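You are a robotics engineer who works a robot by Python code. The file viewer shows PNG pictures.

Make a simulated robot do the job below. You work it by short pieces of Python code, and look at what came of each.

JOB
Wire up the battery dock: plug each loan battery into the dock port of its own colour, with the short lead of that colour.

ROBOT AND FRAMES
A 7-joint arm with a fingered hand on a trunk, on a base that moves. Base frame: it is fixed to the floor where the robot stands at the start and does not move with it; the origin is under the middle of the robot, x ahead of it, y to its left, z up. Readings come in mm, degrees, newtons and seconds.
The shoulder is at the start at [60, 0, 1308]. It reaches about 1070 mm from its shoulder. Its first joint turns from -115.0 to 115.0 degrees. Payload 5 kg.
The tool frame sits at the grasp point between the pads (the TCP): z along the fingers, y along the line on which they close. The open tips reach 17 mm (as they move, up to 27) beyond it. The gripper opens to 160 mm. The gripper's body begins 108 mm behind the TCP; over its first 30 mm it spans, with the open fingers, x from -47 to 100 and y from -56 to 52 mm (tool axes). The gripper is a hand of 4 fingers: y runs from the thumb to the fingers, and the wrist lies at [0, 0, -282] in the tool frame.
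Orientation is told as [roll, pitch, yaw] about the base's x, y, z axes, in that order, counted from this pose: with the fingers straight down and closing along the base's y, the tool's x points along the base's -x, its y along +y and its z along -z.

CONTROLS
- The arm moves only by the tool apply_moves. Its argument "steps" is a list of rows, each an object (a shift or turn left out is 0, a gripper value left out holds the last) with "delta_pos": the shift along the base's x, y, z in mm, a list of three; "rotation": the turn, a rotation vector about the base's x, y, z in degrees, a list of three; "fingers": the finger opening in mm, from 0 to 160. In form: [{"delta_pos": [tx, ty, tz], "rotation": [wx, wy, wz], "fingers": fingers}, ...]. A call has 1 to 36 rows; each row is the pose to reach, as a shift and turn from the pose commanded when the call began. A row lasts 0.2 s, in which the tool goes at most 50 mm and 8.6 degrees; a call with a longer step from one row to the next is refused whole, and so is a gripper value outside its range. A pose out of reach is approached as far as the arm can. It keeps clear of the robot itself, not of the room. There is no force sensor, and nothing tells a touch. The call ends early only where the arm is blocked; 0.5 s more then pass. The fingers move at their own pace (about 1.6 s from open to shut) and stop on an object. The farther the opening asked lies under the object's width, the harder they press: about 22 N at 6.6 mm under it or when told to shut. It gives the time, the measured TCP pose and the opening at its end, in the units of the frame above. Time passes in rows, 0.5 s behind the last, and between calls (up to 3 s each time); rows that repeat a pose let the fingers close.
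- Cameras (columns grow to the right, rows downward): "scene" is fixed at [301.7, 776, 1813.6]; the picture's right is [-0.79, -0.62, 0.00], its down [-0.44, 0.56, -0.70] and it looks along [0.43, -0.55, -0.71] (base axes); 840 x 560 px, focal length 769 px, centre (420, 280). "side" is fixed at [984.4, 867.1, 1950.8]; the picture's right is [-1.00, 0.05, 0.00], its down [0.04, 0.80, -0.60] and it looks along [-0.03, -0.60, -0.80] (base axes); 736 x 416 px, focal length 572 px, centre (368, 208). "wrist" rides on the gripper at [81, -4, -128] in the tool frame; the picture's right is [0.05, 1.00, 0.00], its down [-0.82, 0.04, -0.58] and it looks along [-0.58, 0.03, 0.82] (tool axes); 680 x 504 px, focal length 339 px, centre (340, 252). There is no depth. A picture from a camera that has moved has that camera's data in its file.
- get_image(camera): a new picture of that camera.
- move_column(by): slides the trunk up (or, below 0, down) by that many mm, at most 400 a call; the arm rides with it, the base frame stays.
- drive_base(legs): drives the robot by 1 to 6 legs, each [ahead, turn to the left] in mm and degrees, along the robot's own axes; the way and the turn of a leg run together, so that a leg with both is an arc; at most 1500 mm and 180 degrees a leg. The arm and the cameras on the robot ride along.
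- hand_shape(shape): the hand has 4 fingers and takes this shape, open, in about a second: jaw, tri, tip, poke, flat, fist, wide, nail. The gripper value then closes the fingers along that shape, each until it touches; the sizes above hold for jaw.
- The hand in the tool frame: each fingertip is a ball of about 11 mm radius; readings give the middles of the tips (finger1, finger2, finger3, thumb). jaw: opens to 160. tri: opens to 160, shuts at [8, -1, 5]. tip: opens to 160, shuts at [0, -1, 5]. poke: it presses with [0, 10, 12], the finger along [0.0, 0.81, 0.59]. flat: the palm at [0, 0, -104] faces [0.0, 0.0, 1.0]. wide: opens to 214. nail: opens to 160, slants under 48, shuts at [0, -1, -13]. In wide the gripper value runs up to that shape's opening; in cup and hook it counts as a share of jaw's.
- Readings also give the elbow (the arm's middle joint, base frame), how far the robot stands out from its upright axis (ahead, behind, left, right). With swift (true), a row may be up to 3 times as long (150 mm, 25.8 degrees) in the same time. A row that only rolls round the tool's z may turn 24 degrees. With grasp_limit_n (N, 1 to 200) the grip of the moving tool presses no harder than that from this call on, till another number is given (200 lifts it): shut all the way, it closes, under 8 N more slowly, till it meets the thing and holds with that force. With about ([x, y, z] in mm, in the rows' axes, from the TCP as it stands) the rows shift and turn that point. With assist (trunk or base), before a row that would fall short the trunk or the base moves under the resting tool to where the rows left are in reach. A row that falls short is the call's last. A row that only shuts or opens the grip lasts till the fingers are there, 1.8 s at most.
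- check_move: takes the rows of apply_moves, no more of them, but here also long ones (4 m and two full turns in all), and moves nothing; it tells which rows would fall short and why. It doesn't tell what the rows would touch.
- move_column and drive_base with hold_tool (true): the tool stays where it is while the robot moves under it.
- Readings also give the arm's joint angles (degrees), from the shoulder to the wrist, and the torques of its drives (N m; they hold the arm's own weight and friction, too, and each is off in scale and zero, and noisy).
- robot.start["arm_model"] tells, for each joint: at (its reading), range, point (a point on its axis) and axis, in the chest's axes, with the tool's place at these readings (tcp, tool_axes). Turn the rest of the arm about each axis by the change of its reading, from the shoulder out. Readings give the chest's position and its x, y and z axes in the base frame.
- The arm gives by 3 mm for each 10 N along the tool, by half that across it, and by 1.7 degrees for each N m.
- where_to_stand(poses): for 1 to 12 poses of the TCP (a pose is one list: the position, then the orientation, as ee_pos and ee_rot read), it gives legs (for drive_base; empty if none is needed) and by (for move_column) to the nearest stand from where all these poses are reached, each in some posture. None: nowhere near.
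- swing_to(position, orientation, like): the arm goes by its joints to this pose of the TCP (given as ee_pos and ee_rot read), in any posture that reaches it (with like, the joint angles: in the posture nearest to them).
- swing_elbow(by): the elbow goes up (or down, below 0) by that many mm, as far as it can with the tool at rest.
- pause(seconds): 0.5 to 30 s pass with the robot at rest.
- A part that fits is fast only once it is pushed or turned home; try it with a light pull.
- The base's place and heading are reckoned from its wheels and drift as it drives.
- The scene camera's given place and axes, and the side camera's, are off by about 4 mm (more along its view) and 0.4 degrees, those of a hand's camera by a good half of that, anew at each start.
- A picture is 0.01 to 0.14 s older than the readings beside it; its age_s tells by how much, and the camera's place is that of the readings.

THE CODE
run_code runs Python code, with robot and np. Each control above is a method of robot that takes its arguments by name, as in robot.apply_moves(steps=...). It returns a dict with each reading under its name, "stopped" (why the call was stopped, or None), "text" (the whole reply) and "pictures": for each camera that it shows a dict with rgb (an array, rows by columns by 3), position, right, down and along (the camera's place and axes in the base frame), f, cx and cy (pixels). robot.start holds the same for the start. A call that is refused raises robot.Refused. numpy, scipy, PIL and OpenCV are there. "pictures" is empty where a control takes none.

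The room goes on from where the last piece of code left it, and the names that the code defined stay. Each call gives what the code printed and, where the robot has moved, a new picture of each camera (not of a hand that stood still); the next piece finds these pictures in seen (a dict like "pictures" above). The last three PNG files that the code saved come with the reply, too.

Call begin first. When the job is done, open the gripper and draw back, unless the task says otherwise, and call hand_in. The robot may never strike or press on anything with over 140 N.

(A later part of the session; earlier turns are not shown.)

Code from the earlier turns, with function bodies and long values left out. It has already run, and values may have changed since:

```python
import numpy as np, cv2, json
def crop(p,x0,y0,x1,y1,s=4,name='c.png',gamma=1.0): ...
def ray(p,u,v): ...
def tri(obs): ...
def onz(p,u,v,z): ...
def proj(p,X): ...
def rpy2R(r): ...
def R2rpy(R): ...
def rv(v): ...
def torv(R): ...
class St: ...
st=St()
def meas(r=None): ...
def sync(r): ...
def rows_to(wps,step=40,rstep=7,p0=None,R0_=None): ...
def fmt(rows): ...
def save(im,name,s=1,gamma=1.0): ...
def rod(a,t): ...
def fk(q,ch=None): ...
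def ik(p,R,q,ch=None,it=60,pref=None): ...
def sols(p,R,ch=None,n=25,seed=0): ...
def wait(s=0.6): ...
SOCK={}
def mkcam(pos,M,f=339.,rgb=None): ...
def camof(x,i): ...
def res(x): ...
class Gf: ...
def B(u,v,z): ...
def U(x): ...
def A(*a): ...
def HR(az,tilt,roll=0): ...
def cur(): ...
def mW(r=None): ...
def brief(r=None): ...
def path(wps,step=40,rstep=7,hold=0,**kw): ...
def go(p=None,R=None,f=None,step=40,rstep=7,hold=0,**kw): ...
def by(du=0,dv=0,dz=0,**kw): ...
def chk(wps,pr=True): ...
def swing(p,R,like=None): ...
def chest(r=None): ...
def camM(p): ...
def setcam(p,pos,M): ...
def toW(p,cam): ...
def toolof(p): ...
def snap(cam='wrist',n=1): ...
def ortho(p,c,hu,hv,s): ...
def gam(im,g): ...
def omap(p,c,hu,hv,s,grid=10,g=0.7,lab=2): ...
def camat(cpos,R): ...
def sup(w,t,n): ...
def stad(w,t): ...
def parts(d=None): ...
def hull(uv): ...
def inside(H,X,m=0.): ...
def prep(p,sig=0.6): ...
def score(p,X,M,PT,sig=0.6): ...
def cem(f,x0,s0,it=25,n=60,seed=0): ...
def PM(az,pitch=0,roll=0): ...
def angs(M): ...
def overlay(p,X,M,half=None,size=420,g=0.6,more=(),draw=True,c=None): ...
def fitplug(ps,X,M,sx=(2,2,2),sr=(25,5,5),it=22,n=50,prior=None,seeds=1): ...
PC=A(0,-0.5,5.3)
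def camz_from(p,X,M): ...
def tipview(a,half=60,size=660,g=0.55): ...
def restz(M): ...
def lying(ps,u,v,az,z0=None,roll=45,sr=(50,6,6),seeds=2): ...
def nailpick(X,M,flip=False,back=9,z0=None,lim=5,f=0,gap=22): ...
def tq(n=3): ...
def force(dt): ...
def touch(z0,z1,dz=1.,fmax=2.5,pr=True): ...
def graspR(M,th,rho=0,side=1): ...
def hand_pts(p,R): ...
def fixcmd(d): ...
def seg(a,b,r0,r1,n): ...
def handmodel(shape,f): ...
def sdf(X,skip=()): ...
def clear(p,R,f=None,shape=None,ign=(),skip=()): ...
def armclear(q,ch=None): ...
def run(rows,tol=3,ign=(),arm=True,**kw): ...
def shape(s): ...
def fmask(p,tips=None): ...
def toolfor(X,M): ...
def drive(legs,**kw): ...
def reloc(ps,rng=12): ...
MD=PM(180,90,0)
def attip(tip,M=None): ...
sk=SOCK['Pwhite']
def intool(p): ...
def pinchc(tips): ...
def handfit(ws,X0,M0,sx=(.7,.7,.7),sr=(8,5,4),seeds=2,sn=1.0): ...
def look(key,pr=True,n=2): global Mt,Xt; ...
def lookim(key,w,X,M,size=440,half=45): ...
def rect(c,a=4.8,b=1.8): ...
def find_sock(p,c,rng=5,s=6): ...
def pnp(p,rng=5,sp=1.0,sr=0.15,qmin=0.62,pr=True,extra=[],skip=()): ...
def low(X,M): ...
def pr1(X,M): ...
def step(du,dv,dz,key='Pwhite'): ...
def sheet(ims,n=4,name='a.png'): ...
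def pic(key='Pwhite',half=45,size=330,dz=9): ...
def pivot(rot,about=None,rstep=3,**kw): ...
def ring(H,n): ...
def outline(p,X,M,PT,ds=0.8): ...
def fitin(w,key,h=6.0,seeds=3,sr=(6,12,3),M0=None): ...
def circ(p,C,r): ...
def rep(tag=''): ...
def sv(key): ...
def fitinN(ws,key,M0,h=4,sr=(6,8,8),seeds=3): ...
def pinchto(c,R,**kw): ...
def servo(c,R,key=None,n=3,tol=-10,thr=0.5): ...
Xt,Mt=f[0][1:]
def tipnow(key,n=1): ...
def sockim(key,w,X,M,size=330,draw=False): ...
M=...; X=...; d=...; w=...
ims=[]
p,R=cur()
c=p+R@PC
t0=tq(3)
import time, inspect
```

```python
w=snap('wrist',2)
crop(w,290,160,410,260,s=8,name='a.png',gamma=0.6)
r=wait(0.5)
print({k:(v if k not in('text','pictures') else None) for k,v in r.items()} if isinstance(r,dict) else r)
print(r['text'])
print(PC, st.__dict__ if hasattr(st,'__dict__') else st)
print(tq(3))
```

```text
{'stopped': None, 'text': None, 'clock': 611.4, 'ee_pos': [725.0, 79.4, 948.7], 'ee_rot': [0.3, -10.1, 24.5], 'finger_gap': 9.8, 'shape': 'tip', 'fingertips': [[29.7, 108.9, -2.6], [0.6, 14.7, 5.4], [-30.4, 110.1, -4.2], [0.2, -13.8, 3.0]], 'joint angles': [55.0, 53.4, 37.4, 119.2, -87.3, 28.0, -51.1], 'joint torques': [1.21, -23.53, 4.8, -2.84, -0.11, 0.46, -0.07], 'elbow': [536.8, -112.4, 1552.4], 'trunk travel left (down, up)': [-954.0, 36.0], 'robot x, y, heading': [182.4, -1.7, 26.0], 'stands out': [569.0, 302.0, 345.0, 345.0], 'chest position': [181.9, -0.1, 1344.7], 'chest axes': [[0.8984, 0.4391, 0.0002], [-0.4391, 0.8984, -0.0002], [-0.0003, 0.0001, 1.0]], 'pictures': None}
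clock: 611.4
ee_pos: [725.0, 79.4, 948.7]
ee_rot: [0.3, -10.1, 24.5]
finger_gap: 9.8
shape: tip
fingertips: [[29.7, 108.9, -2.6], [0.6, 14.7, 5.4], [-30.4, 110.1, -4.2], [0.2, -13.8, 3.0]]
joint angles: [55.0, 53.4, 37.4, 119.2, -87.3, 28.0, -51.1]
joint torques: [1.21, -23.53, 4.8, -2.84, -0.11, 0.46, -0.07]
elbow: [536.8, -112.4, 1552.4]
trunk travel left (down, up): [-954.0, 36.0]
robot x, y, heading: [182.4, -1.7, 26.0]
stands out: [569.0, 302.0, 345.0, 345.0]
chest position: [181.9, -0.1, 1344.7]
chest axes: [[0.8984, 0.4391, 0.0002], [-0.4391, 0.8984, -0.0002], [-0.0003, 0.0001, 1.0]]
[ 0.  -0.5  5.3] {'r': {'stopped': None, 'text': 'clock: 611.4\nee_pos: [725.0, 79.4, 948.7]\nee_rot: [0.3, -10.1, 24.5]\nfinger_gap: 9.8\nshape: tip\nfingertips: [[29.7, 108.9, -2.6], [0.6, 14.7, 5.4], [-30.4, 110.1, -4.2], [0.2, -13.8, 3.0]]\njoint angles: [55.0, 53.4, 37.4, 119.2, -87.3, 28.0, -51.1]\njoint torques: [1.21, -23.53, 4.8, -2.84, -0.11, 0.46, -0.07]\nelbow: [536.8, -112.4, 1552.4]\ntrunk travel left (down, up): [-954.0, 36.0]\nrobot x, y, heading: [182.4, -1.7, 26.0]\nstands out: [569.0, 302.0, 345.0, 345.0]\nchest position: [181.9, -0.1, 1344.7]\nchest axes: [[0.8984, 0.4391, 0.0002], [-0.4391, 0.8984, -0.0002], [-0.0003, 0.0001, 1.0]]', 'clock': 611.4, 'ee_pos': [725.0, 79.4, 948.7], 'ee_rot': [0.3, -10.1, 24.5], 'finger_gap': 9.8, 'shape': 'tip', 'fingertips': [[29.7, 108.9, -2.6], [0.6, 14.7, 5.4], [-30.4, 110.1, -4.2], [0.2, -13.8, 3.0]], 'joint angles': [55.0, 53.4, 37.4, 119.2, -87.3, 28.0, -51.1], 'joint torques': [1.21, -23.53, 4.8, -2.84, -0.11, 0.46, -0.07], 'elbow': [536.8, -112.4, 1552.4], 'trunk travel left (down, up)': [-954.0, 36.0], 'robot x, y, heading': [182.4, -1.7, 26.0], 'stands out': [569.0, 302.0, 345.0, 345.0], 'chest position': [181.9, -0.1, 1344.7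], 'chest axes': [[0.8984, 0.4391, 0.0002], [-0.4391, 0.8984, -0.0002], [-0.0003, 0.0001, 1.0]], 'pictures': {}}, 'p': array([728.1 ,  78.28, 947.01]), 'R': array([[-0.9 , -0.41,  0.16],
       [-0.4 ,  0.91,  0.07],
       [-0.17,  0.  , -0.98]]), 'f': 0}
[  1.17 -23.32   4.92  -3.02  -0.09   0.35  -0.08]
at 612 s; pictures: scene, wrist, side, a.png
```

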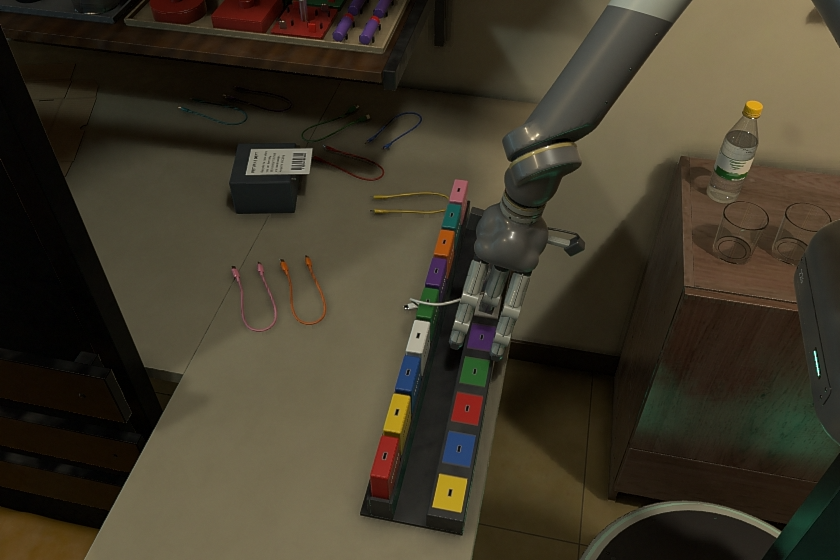

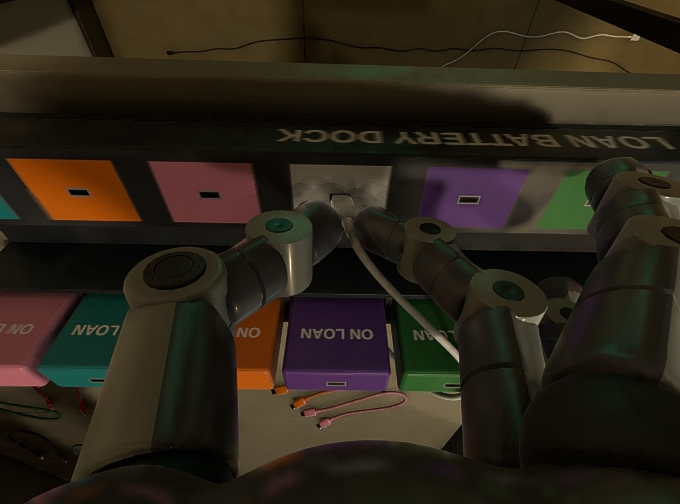

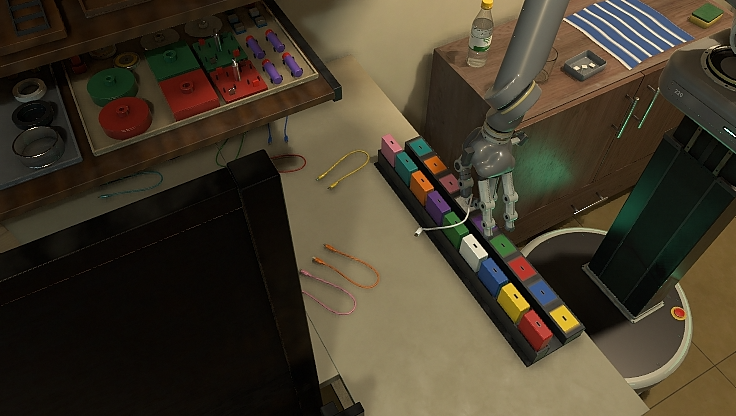

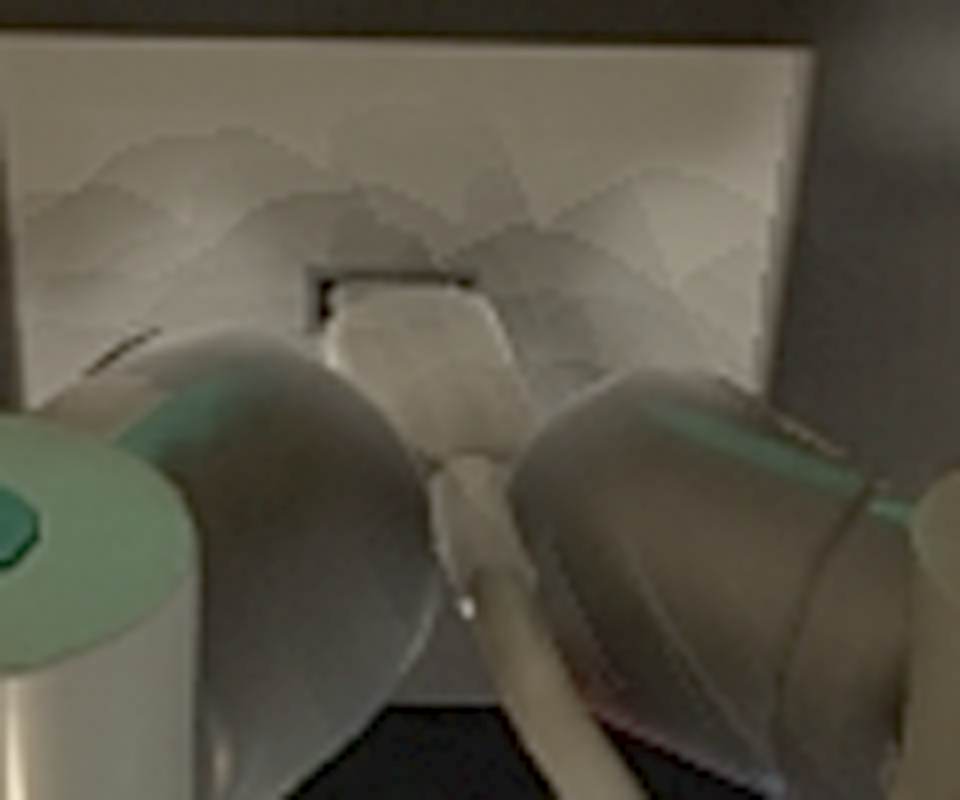

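```python
go(f=40,hold=3,tol=-10)
by(0,0,8,tol=-10)
w1=snap('wrist',2)
p0,R0=cur()
go(p0+A(-25,0,10),HR(-2,22),hold=2,tol=-10)
w2=snap('wrist',2)
import dis
ims=[]
for w in (w1,w2):
    res=pnp(w,skip=('Pwhite',))
    print(type(res))
    
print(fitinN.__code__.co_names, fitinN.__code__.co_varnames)
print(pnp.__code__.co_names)
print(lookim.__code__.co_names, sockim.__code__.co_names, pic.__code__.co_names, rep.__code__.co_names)
```

```text
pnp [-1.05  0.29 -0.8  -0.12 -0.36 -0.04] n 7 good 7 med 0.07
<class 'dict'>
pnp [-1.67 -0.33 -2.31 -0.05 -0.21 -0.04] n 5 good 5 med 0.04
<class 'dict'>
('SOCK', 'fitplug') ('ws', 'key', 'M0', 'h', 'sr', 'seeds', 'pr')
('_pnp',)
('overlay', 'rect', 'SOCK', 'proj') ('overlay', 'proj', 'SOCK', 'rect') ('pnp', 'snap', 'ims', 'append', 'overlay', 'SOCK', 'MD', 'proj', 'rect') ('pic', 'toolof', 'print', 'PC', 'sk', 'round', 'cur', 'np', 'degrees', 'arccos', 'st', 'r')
at 616 s; pictures: scene, wrist, side
```

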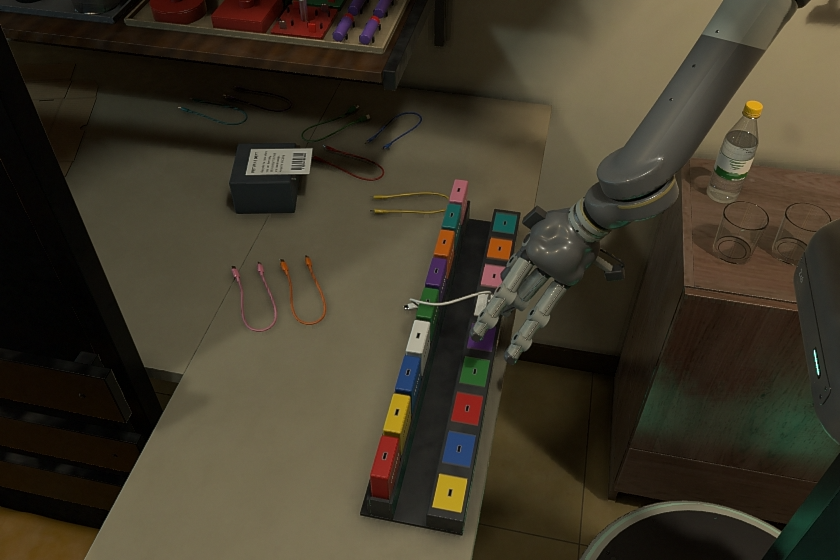

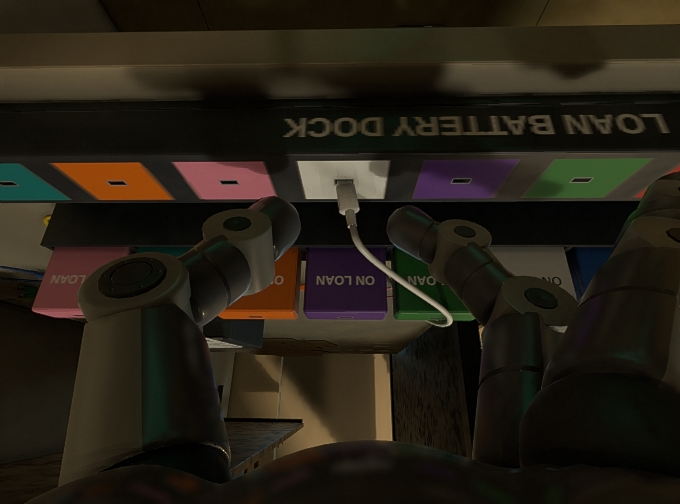

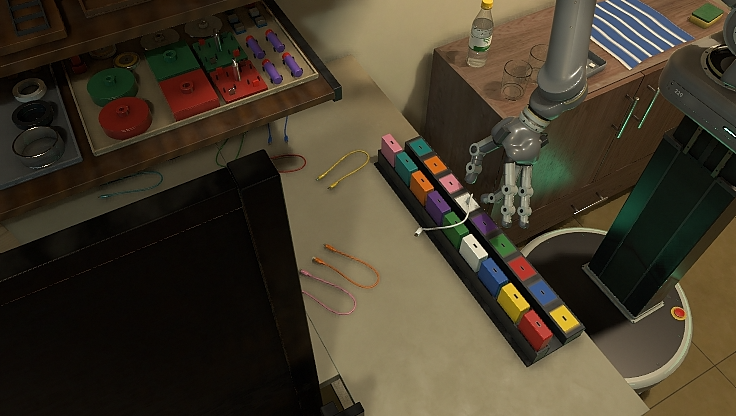

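```python
wa=pnp(w1,skip=('Pwhite',),pr=False); wb=pnp(w2,skip=('Pwhite',),pr=False)
sk=SOCK['Pwhite']
res=fitinN([wa,wb],'Pwhite',MD)
print(res)
X,M=res[0][1],res[0][2]
print(X-sk, angs(M)); print(M)
crop(w2,315,160,385,245,s=10,name='a.png',gamma=0.7)
sheet([overlay(wa,X,M),overlay(wb,X,M)],2,'b.png')
```

```text
[(np.float64(0.5129921623826075), array([ 687.37, -246.76,  922.63]), array([[ 0.11,  0.07, -0.99],
       [-0.14, -0.99, -0.09],
       [-0.98,  0.15, -0.1 ]])), (np.float64(0.5124518410789676), array([ 687.35, -246.74,  922.67]), array([[ 0.12,  0.08, -0.99],
       [-0.14, -0.99, -0.1 ],
       [-0.98,  0.15, -0.1 ]])), (np.float64(0.5074621556196153), array([ 687.55, -246.73,  922.91]), array([[ 0.14, -0.02, -0.99],
       [-0.14, -0.99, -0.  ],
       [-0.98,  0.14, -0.14]]))]
[-0.58  0.94  5.23] [-51.25  79.65 -55.83]
[[ 0.11  0.07 -0.99]
 [-0.14 -0.99 -0.09]
 [-0.98  0.15 -0.1 ]]
at 616 s; pictures: a.png, b.png
```

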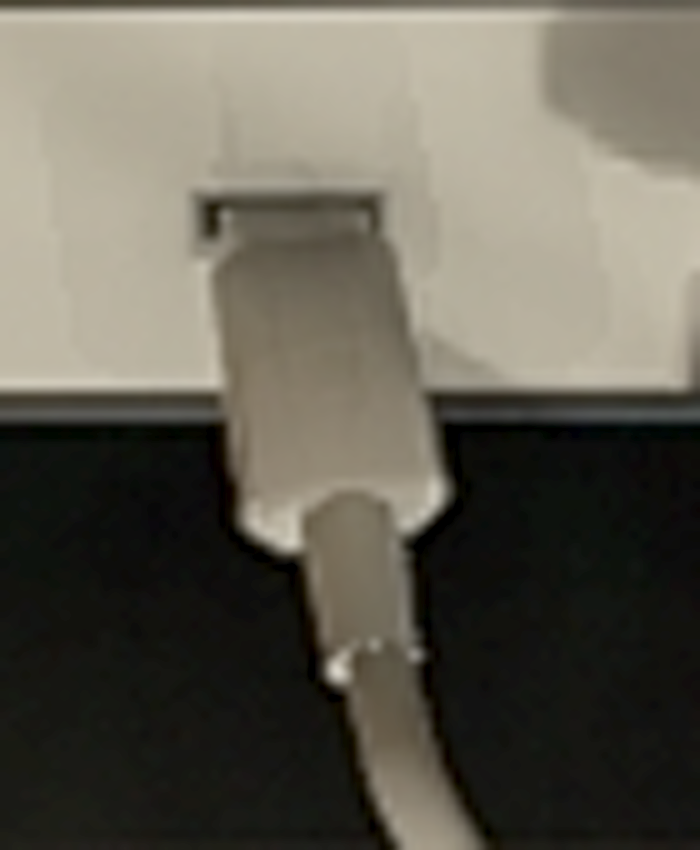

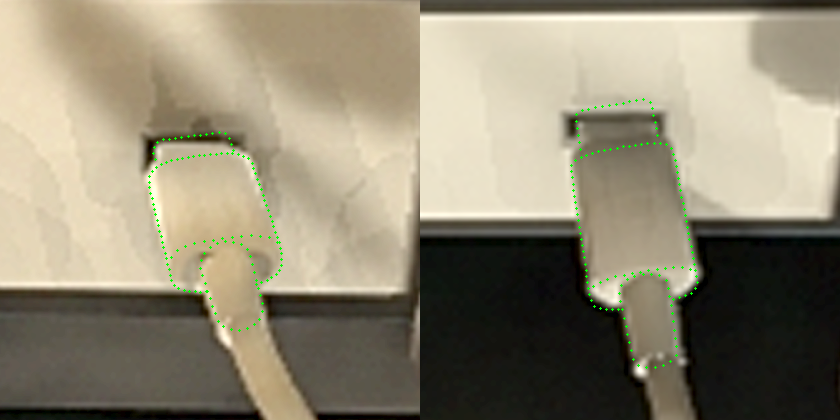

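```python
p0,R0=cur()
go(A(620,-247,1000),HR(0,10),hold=1)
shape('nail')
ims=[]
for f in (30,18,11,6,0):
    go(f=f,hold=3)
    w=snap('wrist',1)
    print(f,st.r['finger_gap'],st.r['fingertips'])
    im=w['rgb'][150:330,250:430]
    import cv2
    im=cv2.resize(im,None,fx=2.4,fy=2.4,interpolation=cv2.INTER_CUBIC)
    ims.append((255*(im/255.)**0.55).astype(np.uint8))
sheet(ims,3,'a.png')
```

```text
30 30.8 [[30.1, 124.2, -14.3], [0.0, 24.4, -12.5], [-30.1, 123.2, -15.1], [-0.4, -27.9, -13.2]]
18 18.1 [[30.0, 122.6, -12.3], [0.2, 18.8, -12.2], [-30.2, 125.3, -14.9], [0.1, -21.8, -14.2]]
11 11.6 [[30.5, 124.2, -14.9], [-0.6, 16.4, -11.8], [-30.2, 125.3, -14.9], [-0.1, -19.2, -14.3]]
6 5.5 [[29.7, 119.8, -10.3], [0.2, 12.7, -12.3], [-30.2, 125.3, -14.9], [0.7, -15.1, -14.1]]
0 0.2 [[29.7, 103.2, 0.9], [0.1, 6.8, -13.3], [-30.3, 100.7, 3.2], [-0.1, -10.0, -14.3]]
at 629 s; pictures: scene, wrist, side, a.png
```

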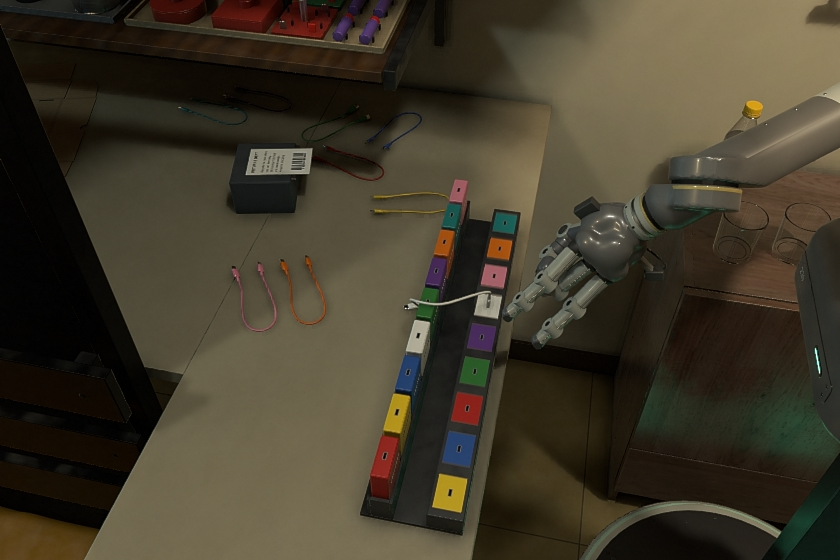

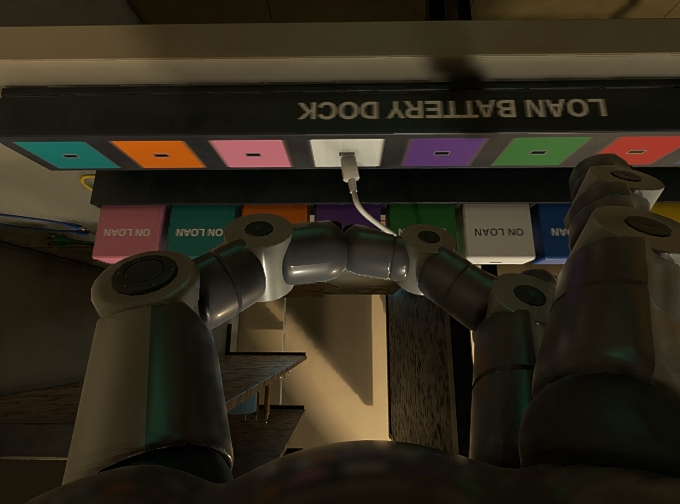

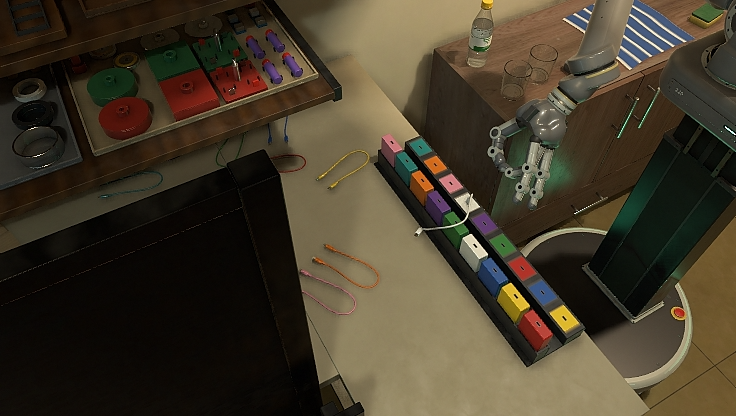

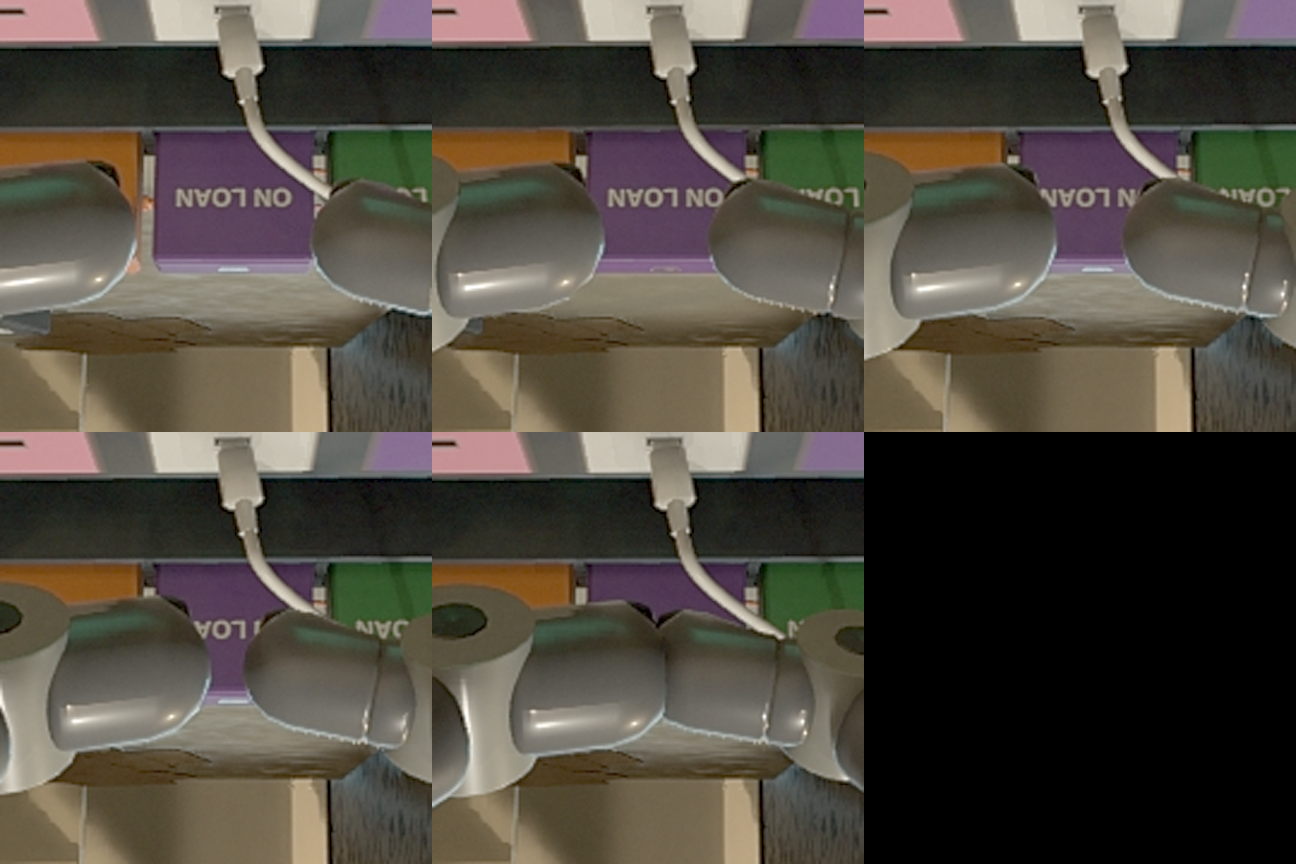

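```python
go(f=30,hold=2)
shape('tip')
go(f=30,hold=2)
R=HR(0,10)
print(R)
c=A(sk[0]-1.5,sk[1],sk[2]+5.2+14.3)
pinchto(c+A(-25,0,25),R)
pinchto(c+A(0,0,6),R,tol=-10)
servo(c,R,'Pwhite',n=4,thr=0.3)
ims=[]
rep('open')
go(f=20,hold=2,tol=-10); rep('f20')
sheet(ims,3,'a.png')
brief()
```

```text
[[-0.74  0.06  0.67]
 [ 0.06  1.   -0.02]
 [-0.67  0.02 -0.74]]
EXTRA [('out of reach, approached as far as the arm can', 'row 1 (row 1: joint 1, 4, 5 at its end (1 is at the shoulder); short by 18.0 mm and 1.0 degrees)')]
Traceback (most recent call last):
  File "code85", line 7, in <module>
    pinchto(c+A(-25,0,25),R)
    ~~~~~~~^^^^^^^^^^^^^^^^^
  File "code76", line 2, in pinchto
    def pinchto(c,R,**kw): return go(np.array(c,float)-R@PC,R,**kw)
                                  ~~^^^^^^^^^^^^^^^^^^^^^^^^^^^^^^^
RuntimeError: short
at 636 s; pictures: scene, wrist, side
```

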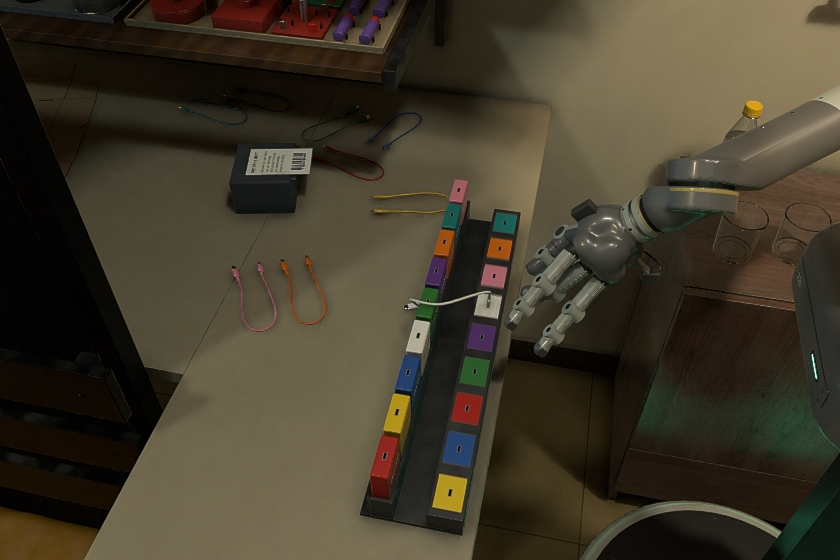

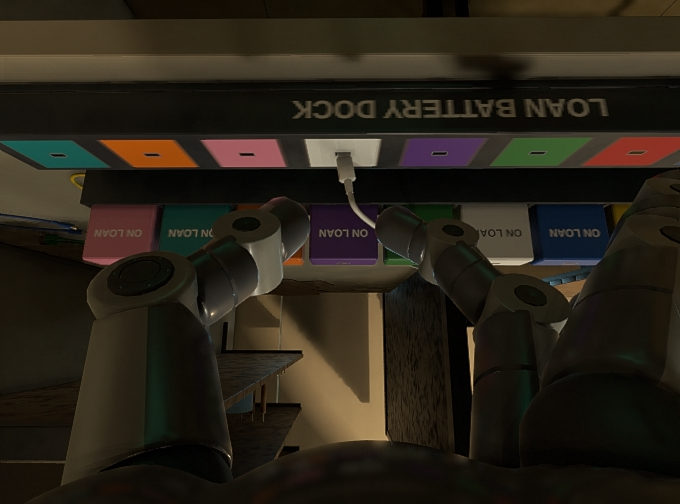

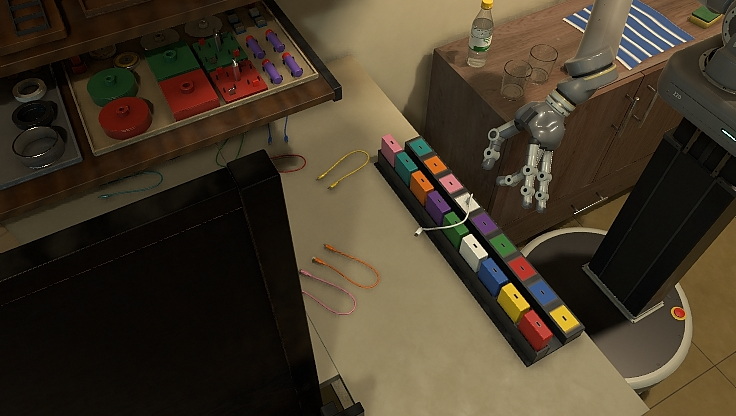

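```python
import types
def names(co):
    s=set(co.co_names)
    for k in co.co_consts:
        if isinstance(k,types.CodeType): s|=names(k)
    return s
use={}
for n,fn in list(globals().items()):
    if isinstance(fn,types.FunctionType) and fn.__globals__ is globals():
        for m in names(fn.__code__):
            if m in globals() and not callable(globals()[m]) and not isinstance(globals()[m],types.ModuleType):
                use.setdefault(m,[]).append(n)
for m in use: print(m,use[m])
dis.dis(HR)
print(st.r['joint angles'])
```

```text
T ['proj', 'B', 'U', 'brief', 'rows_to', 'fmt', 'run', 'chk', 'chest', 'ik', 'swing', 'cur', 'mW', 'path', 'toW', 'toolof', 'inside', 'outline', 'cem', 'touch', 'fixcmd', 'clear', 'toolfor', 'drive', 'reloc', 'low', 'pr1']
R0 ['rpy2R', 'R2rpy', 'HR']
t ['B', 'U', 'reloc']
G ['B', 'U', 'run', 'chk', 'chest', 'swing', 'cur', 'mW', 'path', 'toW', 'fixcmd', 'drive', 'reloc']
r ['meas', 'sync', 'brief', 'run', 'snap', 'chest', 'swing', '_snap', 'wait', 'rep', 'nailpick', 'tq', 'force', 'clear', 'shape']
st ['meas', 'sync', 'brief', 'rows_to', 'fmt', 'run', 'chk', 'snap', 'chest', 'swing', '_snap', 'wait', 'cur', 'rep', 'nailpick', 'tq', 'force', 'fixcmd', 'clear', 'shape']
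p ['sync', 'rows_to', 'fmt', 'run', 'chk', 'swing', 'cur', 'fixcmd']
R ['sync', 'rows_to', 'fmt', 'run', 'chk', 'swing', 'cur']
robot ['run', 'chk', 'snap', 'swing', '_snap', 'wait', 'shape', 'drive']
f ['run', 'clear', 'shape']
KN ['run']
SOCK ['look', 'lookim', '_pnp', 'step', 'pic', 'fitin', 'sv', 'fitinN', 'tipnow', 'sockim']
Mt ['look', 'toolfor', 'tipnow']
Xt ['look', 'toolfor', 'tipnow']
CR ['look', 'toW', 'toolof', 'intool']
AX ['fk']
AP ['fk']
q0 ['fk']
AM ['fk']
TA ['fk']
QR ['ik']
shots ['_snap']
x ['find_sock', '_pnp']
cal ['camof']
CP0 ['camof']
CR0 ['camof', 'toW']
keys ['camof']
FIX ['toW']
HE_t ['toW']
CP ['toolof', 'camat', 'hand_pts', 'intool', 'handfit']
ANG ['sup', 'stad']
DIM ['parts']
PC ['rep', 'pivot', 'pinchto', 'servo']
sk ['rep']
ZT ['restz', 'lying', 'nailpick']
BOX ['sdf']
MD ['attip', 'step', 'pic', 'fitin']
USED ['_pnp']
pcw ['pr1']
t0 ['step']
ims ['step', 'pic']
tg ['step']
  7           RESUME                   0
              LOAD_GLOBAL              1 (rv + NULL)
              LOAD_CONST               1 (0)
              LOAD_CONST               1 (0)
              LOAD_FAST                0 (az)
              BUILD_LIST               3
              CALL                     1
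              LOAD_GLOBAL              1 (rv + NULL)
              LOAD_CONST               1 (0)
              LOAD_FAST                1 (tilt)
              UNARY_NEGATIVE
              LOAD_CONST               1 (0)
              BUILD_LIST               3
              CALL                     1
              BINARY_OP                4 (@)
              LOAD_GLOBAL              2 (R0)
              BINARY_OP                4 (@)
              LOAD_GLOBAL              1 (rv + NULL)
              LOAD_CONST               1 (0)
              LOAD_CONST               1 (0)
              LOAD_FAST                2 (roll)
              BUILD_LIST               3
              CALL                     1
              BINARY_OP                4 (@)
              RETURN_VALUE
[112.2, 93.8, 63.5, 146.6, -163.5, 57.5, -48.6]
at 636 s; pictures: none, as the robot has not moved
```

```python
R0=np.diag([-1.,1,-1])
print(HR(0,10)); brief()
QG=[55,53,38,119,-87,28,-51]
pc_,Rc_=cur()
print(chk([(A(650,-247,1030),HR(0,25)),(A(665,-247,1020),HR(0,10))]))
go(A(650,-247,1030),HR(0,25))
go(A(665,-247,1020),HR(0,10))
brief()
swing(A(665,-247,1020),HR(0,10),like=QG)
brief()
```

```text
[[-0.98  0.    0.17]
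 [ 0.    1.    0.  ]
 [-0.17  0.   -0.98]]
t 635.7 at [ 624.5 -247.   995.9] err [0. 0. 0.] rerr [-0.6 32.   4.1] gap 31.1 q [ 112   94   64  147 -164   58  -49] elb [ 111. -445. 1295.] 
every row is in reach
True
t 639.3 at [ 665.6 -245.9 1019.5] err [ 0.6  1.1 -0.5] rerr [-0.3 32.3  4. ] gap 31.1 q [ 60  72  65  97 -95 101 -99] elb [ 442. -386. 1441.] 
t 641.9 at [ 665.7 -247.3 1018.9] err [ 0.7 -0.3 -1.1] rerr [-0.2  0.1  0. ] gap 31.0 q [ 65  45  48 125 -77  34 -65] elb [ 373. -330. 1595.]
at 642 s; pictures: scene, wrist, side
```

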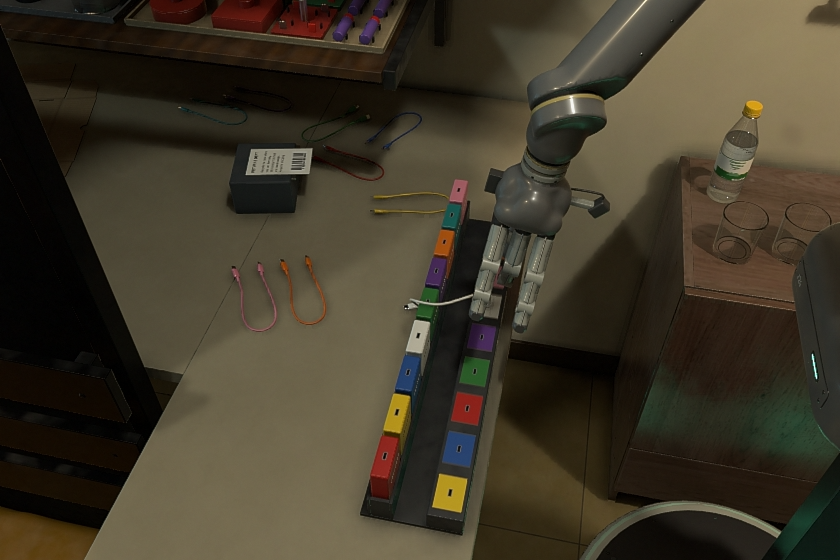

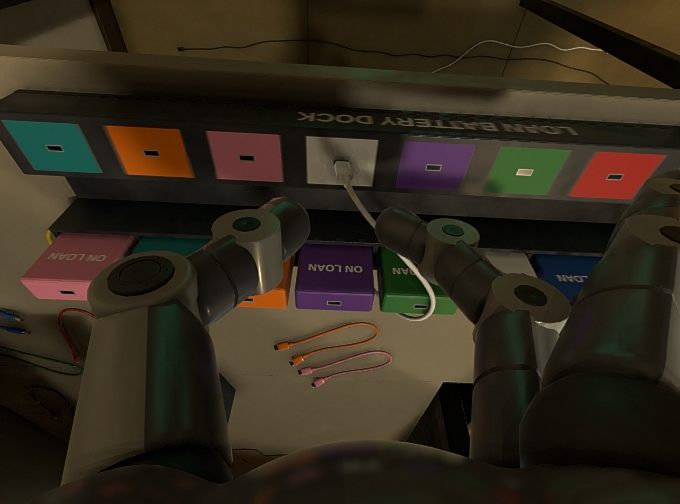

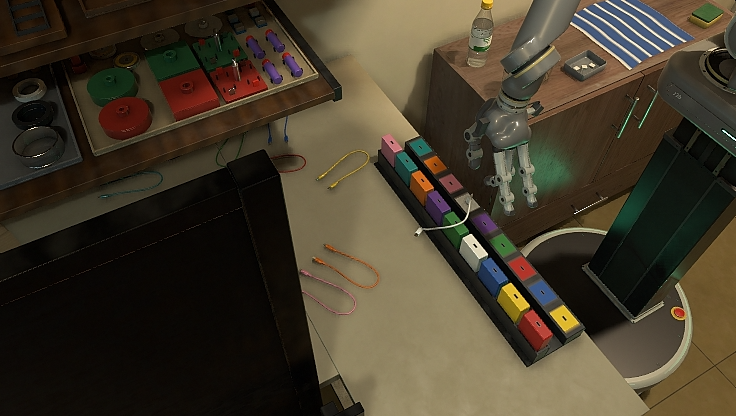

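```python
Rh=HR(0,10)
c=A(sk[0]-1.5,sk[1],sk[2]+5.2+14.3)
pinchto(c+A(-25,0,25),Rh)
pinchto(c+A(-20,0,6),Rh,tol=-10)
pinchto(c+A(0,0,4),Rh,tol=-10)
servo(c,Rh,'Pwhite',n=4,thr=0.3)
ims=[]
rep('open')
go(f=20,hold=2,tol=-10); rep('f20')
sheet(ims,3,'a.png')
brief()
```

```text
open [-1.84 -1.18 19.86] cmd [-0.7 -1.6 21.1] tilt 10.1 31.0
f20 [-1.8  -1.21 19.82] cmd [-0.7 -1.6 21.1] tilt 10.1 19.6
t 649.2 at [ 685.9 -250.6  942.6] err [-0.4 -1.8 -1.1] rerr [-0.2  0.2  0.1] gap 19.6 q [ 56  54  38 119 -88  29 -54] elb [ 429. -340. 1543.]
at 649 s; pictures: scene, wrist, side, a.png
```

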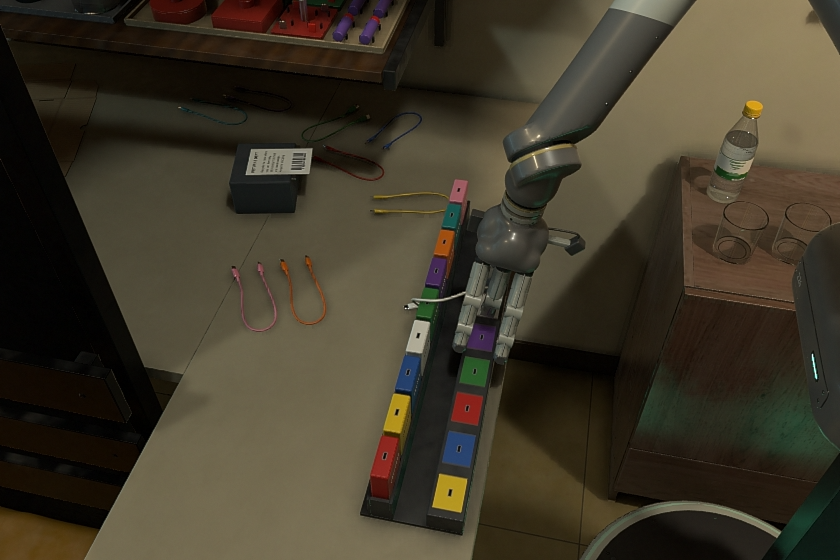

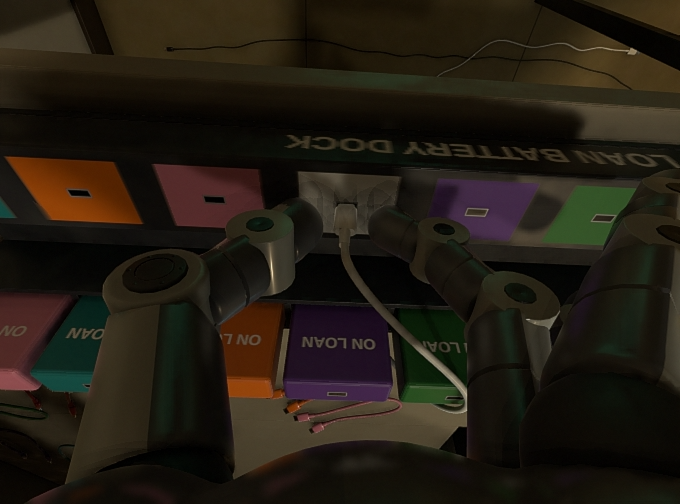

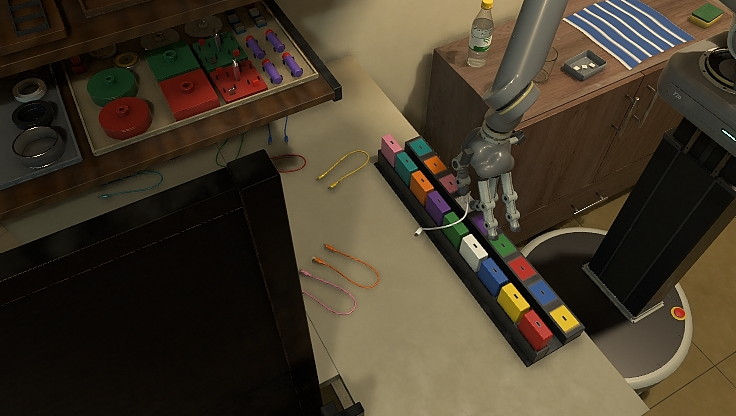

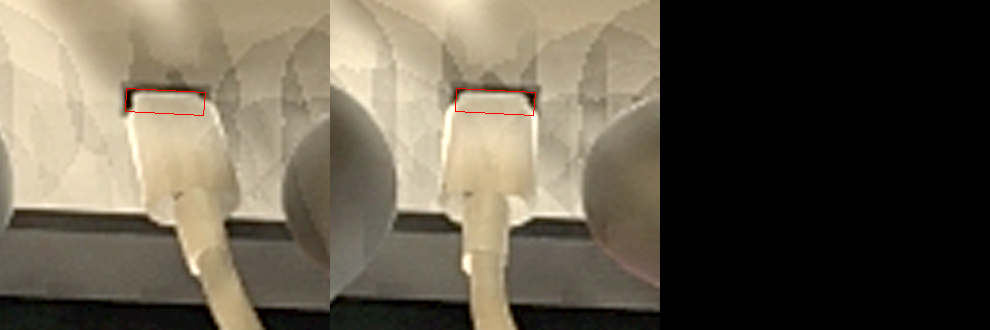

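```python
def pose_in(key,M0=None,h=5):
    w=pnp(snap('wrist',2),skip=(key,),pr=False)
    res=fitinN([w],key,MD if M0 is None else M0,h=h,seeds=2)
    s,X,M=res[0]
    tp,tR=toolof(w)
    pcw_=tp+tR@PC-SOCK[key]
    lean=np.degrees(np.arcsin(-M[:2,0]))
    yaw=np.degrees(np.arctan2(M[0,1],-M[1,1]))
    print('score %.2f sh'%s,np.round(X-SOCK[key],2),'lean(u,v)',np.round(lean,1),'yaw %.1f'%yaw,'pinch',np.round(pcw_,2),'gap',st.r['finger_gap'])
    return w,X,M
ims=[]
by(0,1.3,0,tol=-10,hold=1); rep('shift')
t_free=tq(3)
go(f=12,hold=2,tol=-10); rep('f12')
go(f=0,hold=5,tol=-10,grasp_limit_n=200); rep('shut')
w,X,M=pose_in('Pwhite'); ims.append(overlay(w,X,M,size=330))
t_b=tq(3); print(force(t_b-t_free))
print(st.r['fingertips'])
sheet(ims,4,'a.png')
```

```text
shift [-1.6   0.3  20.89] cmd [-0.7 -0.3 21.1] tilt 10.1 19.5
f12 [-1.54  0.43 21.1 ] cmd [-0.7 -0.3 21.1] tilt 10.0 12.1
shut [-1.52  0.67 20.62] cmd [-0.7 -0.3 21.1] tilt 10.0 12.6
score 0.37 sh [-0.19 -0.46  3.52] lean(u,v) [-9.8  9.1] yaw -1.9 pinch [-1.52  0.67 20.62] gap 12.6
[0.24 0.74 0.21]
[[29.5, 96.5, 3.7], [0.5, 12.0, 3.5], [-30.0, 94.8, 4.8], [-0.1, -16.6, 3.0]]
at 655 s; pictures: scene, wrist, side, a.png
```

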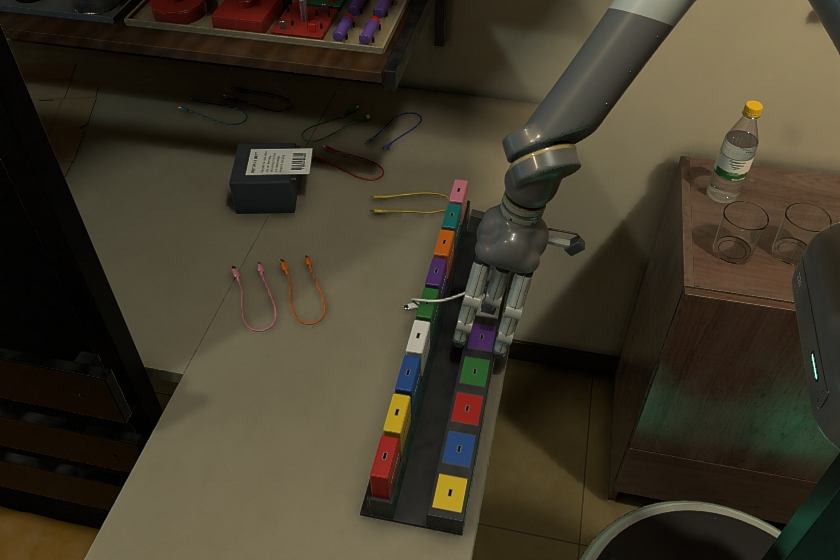

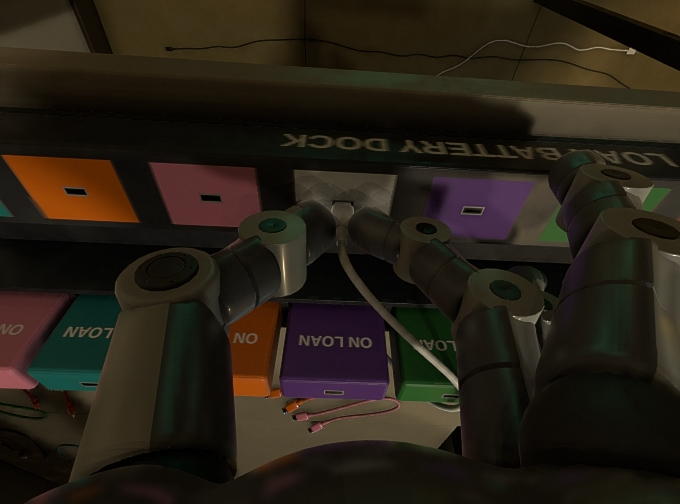

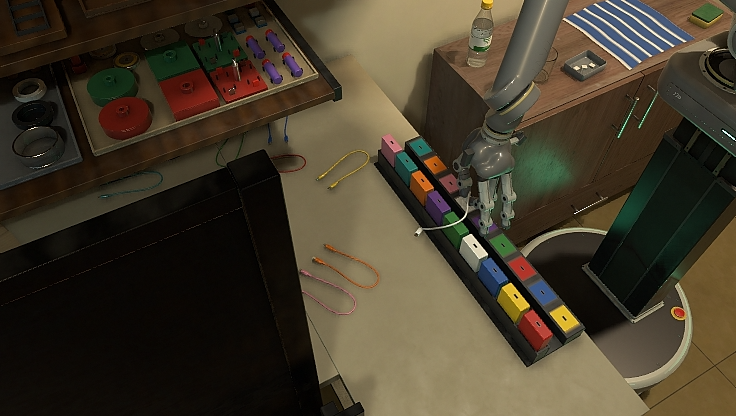

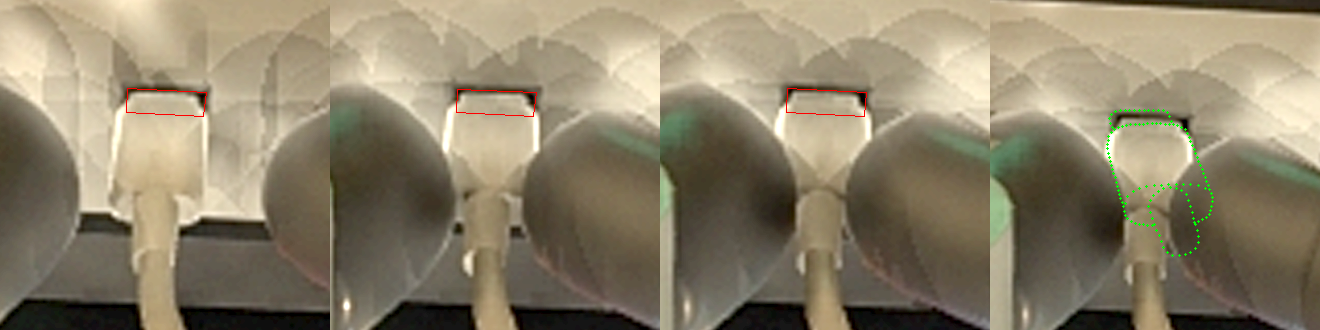

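```python
ims=[]
by(2.2,0,0,tol=-10,hold=1); rep('u'); print(force(tq(3)-t_free))
for i in range(6):
    by(0,0,-1.2,tol=-10,hold=1); rep('d%d'%i); F=force(tq(3)-t_free); print('   F',F,st.r['fingertips'][1],st.r['fingertips'][3])
    if abs(F[2])>14: break
sheet(ims,4,'a.png')
```

```text
u [ 0.09  0.96 20.65] cmd [ 1.5 -0.3 21.1] tilt 10.0 12.6
[-0.91  0.23 -0.03]
d0 [ 0.18  1.15 20.44] cmd [ 1.5 -0.3 19.9] tilt 10.1 12.6
   F [-0.    0.36  1.61] [0.5, 12.0, 3.5] [-0.1, -16.6, 3.0]
d1 [ 0.08  1.22 20.1 ] cmd [ 1.5 -0.3 18.7] tilt 10.1 12.7
   F [-0.01  0.05  4.09] [0.5, 12.0, 3.5] [-0.1, -16.6, 3.0]
d2 [ 0.32  1.18 19.61] cmd [ 1.5 -0.3 17.5] tilt 10.2 12.3
   F [-0.28  0.49  7.52] [0.5, 12.0, 3.5] [0.1, -15.4, 2.7]
d3 [ 0.48  1.39 19.35] cmd [ 1.5 -0.3 16.3] tilt 10.2 12.4
   F [-0.66  0.34 10.86] [0.5, 12.0, 3.5] [0.1, -15.4, 2.7]
d4 [ 1.31  1.73 18.43] cmd [ 1.5 -0.3 15.1] tilt 10.3 12.8
   F [-0.09 -0.   10.84] [0.5, 12.0, 3.5] [0.1, -15.4, 2.7]
d5 [ 1.04  1.38 18.1 ] cmd [ 1.5 -0.3 13.9] tilt 10.3 12.9
   F [-0.55  0.62 10.69] [0.5, 12.0, 3.5] [0.1, -16.0, 1.8]
at 666 s; pictures: scene, wrist, side, a.png
```

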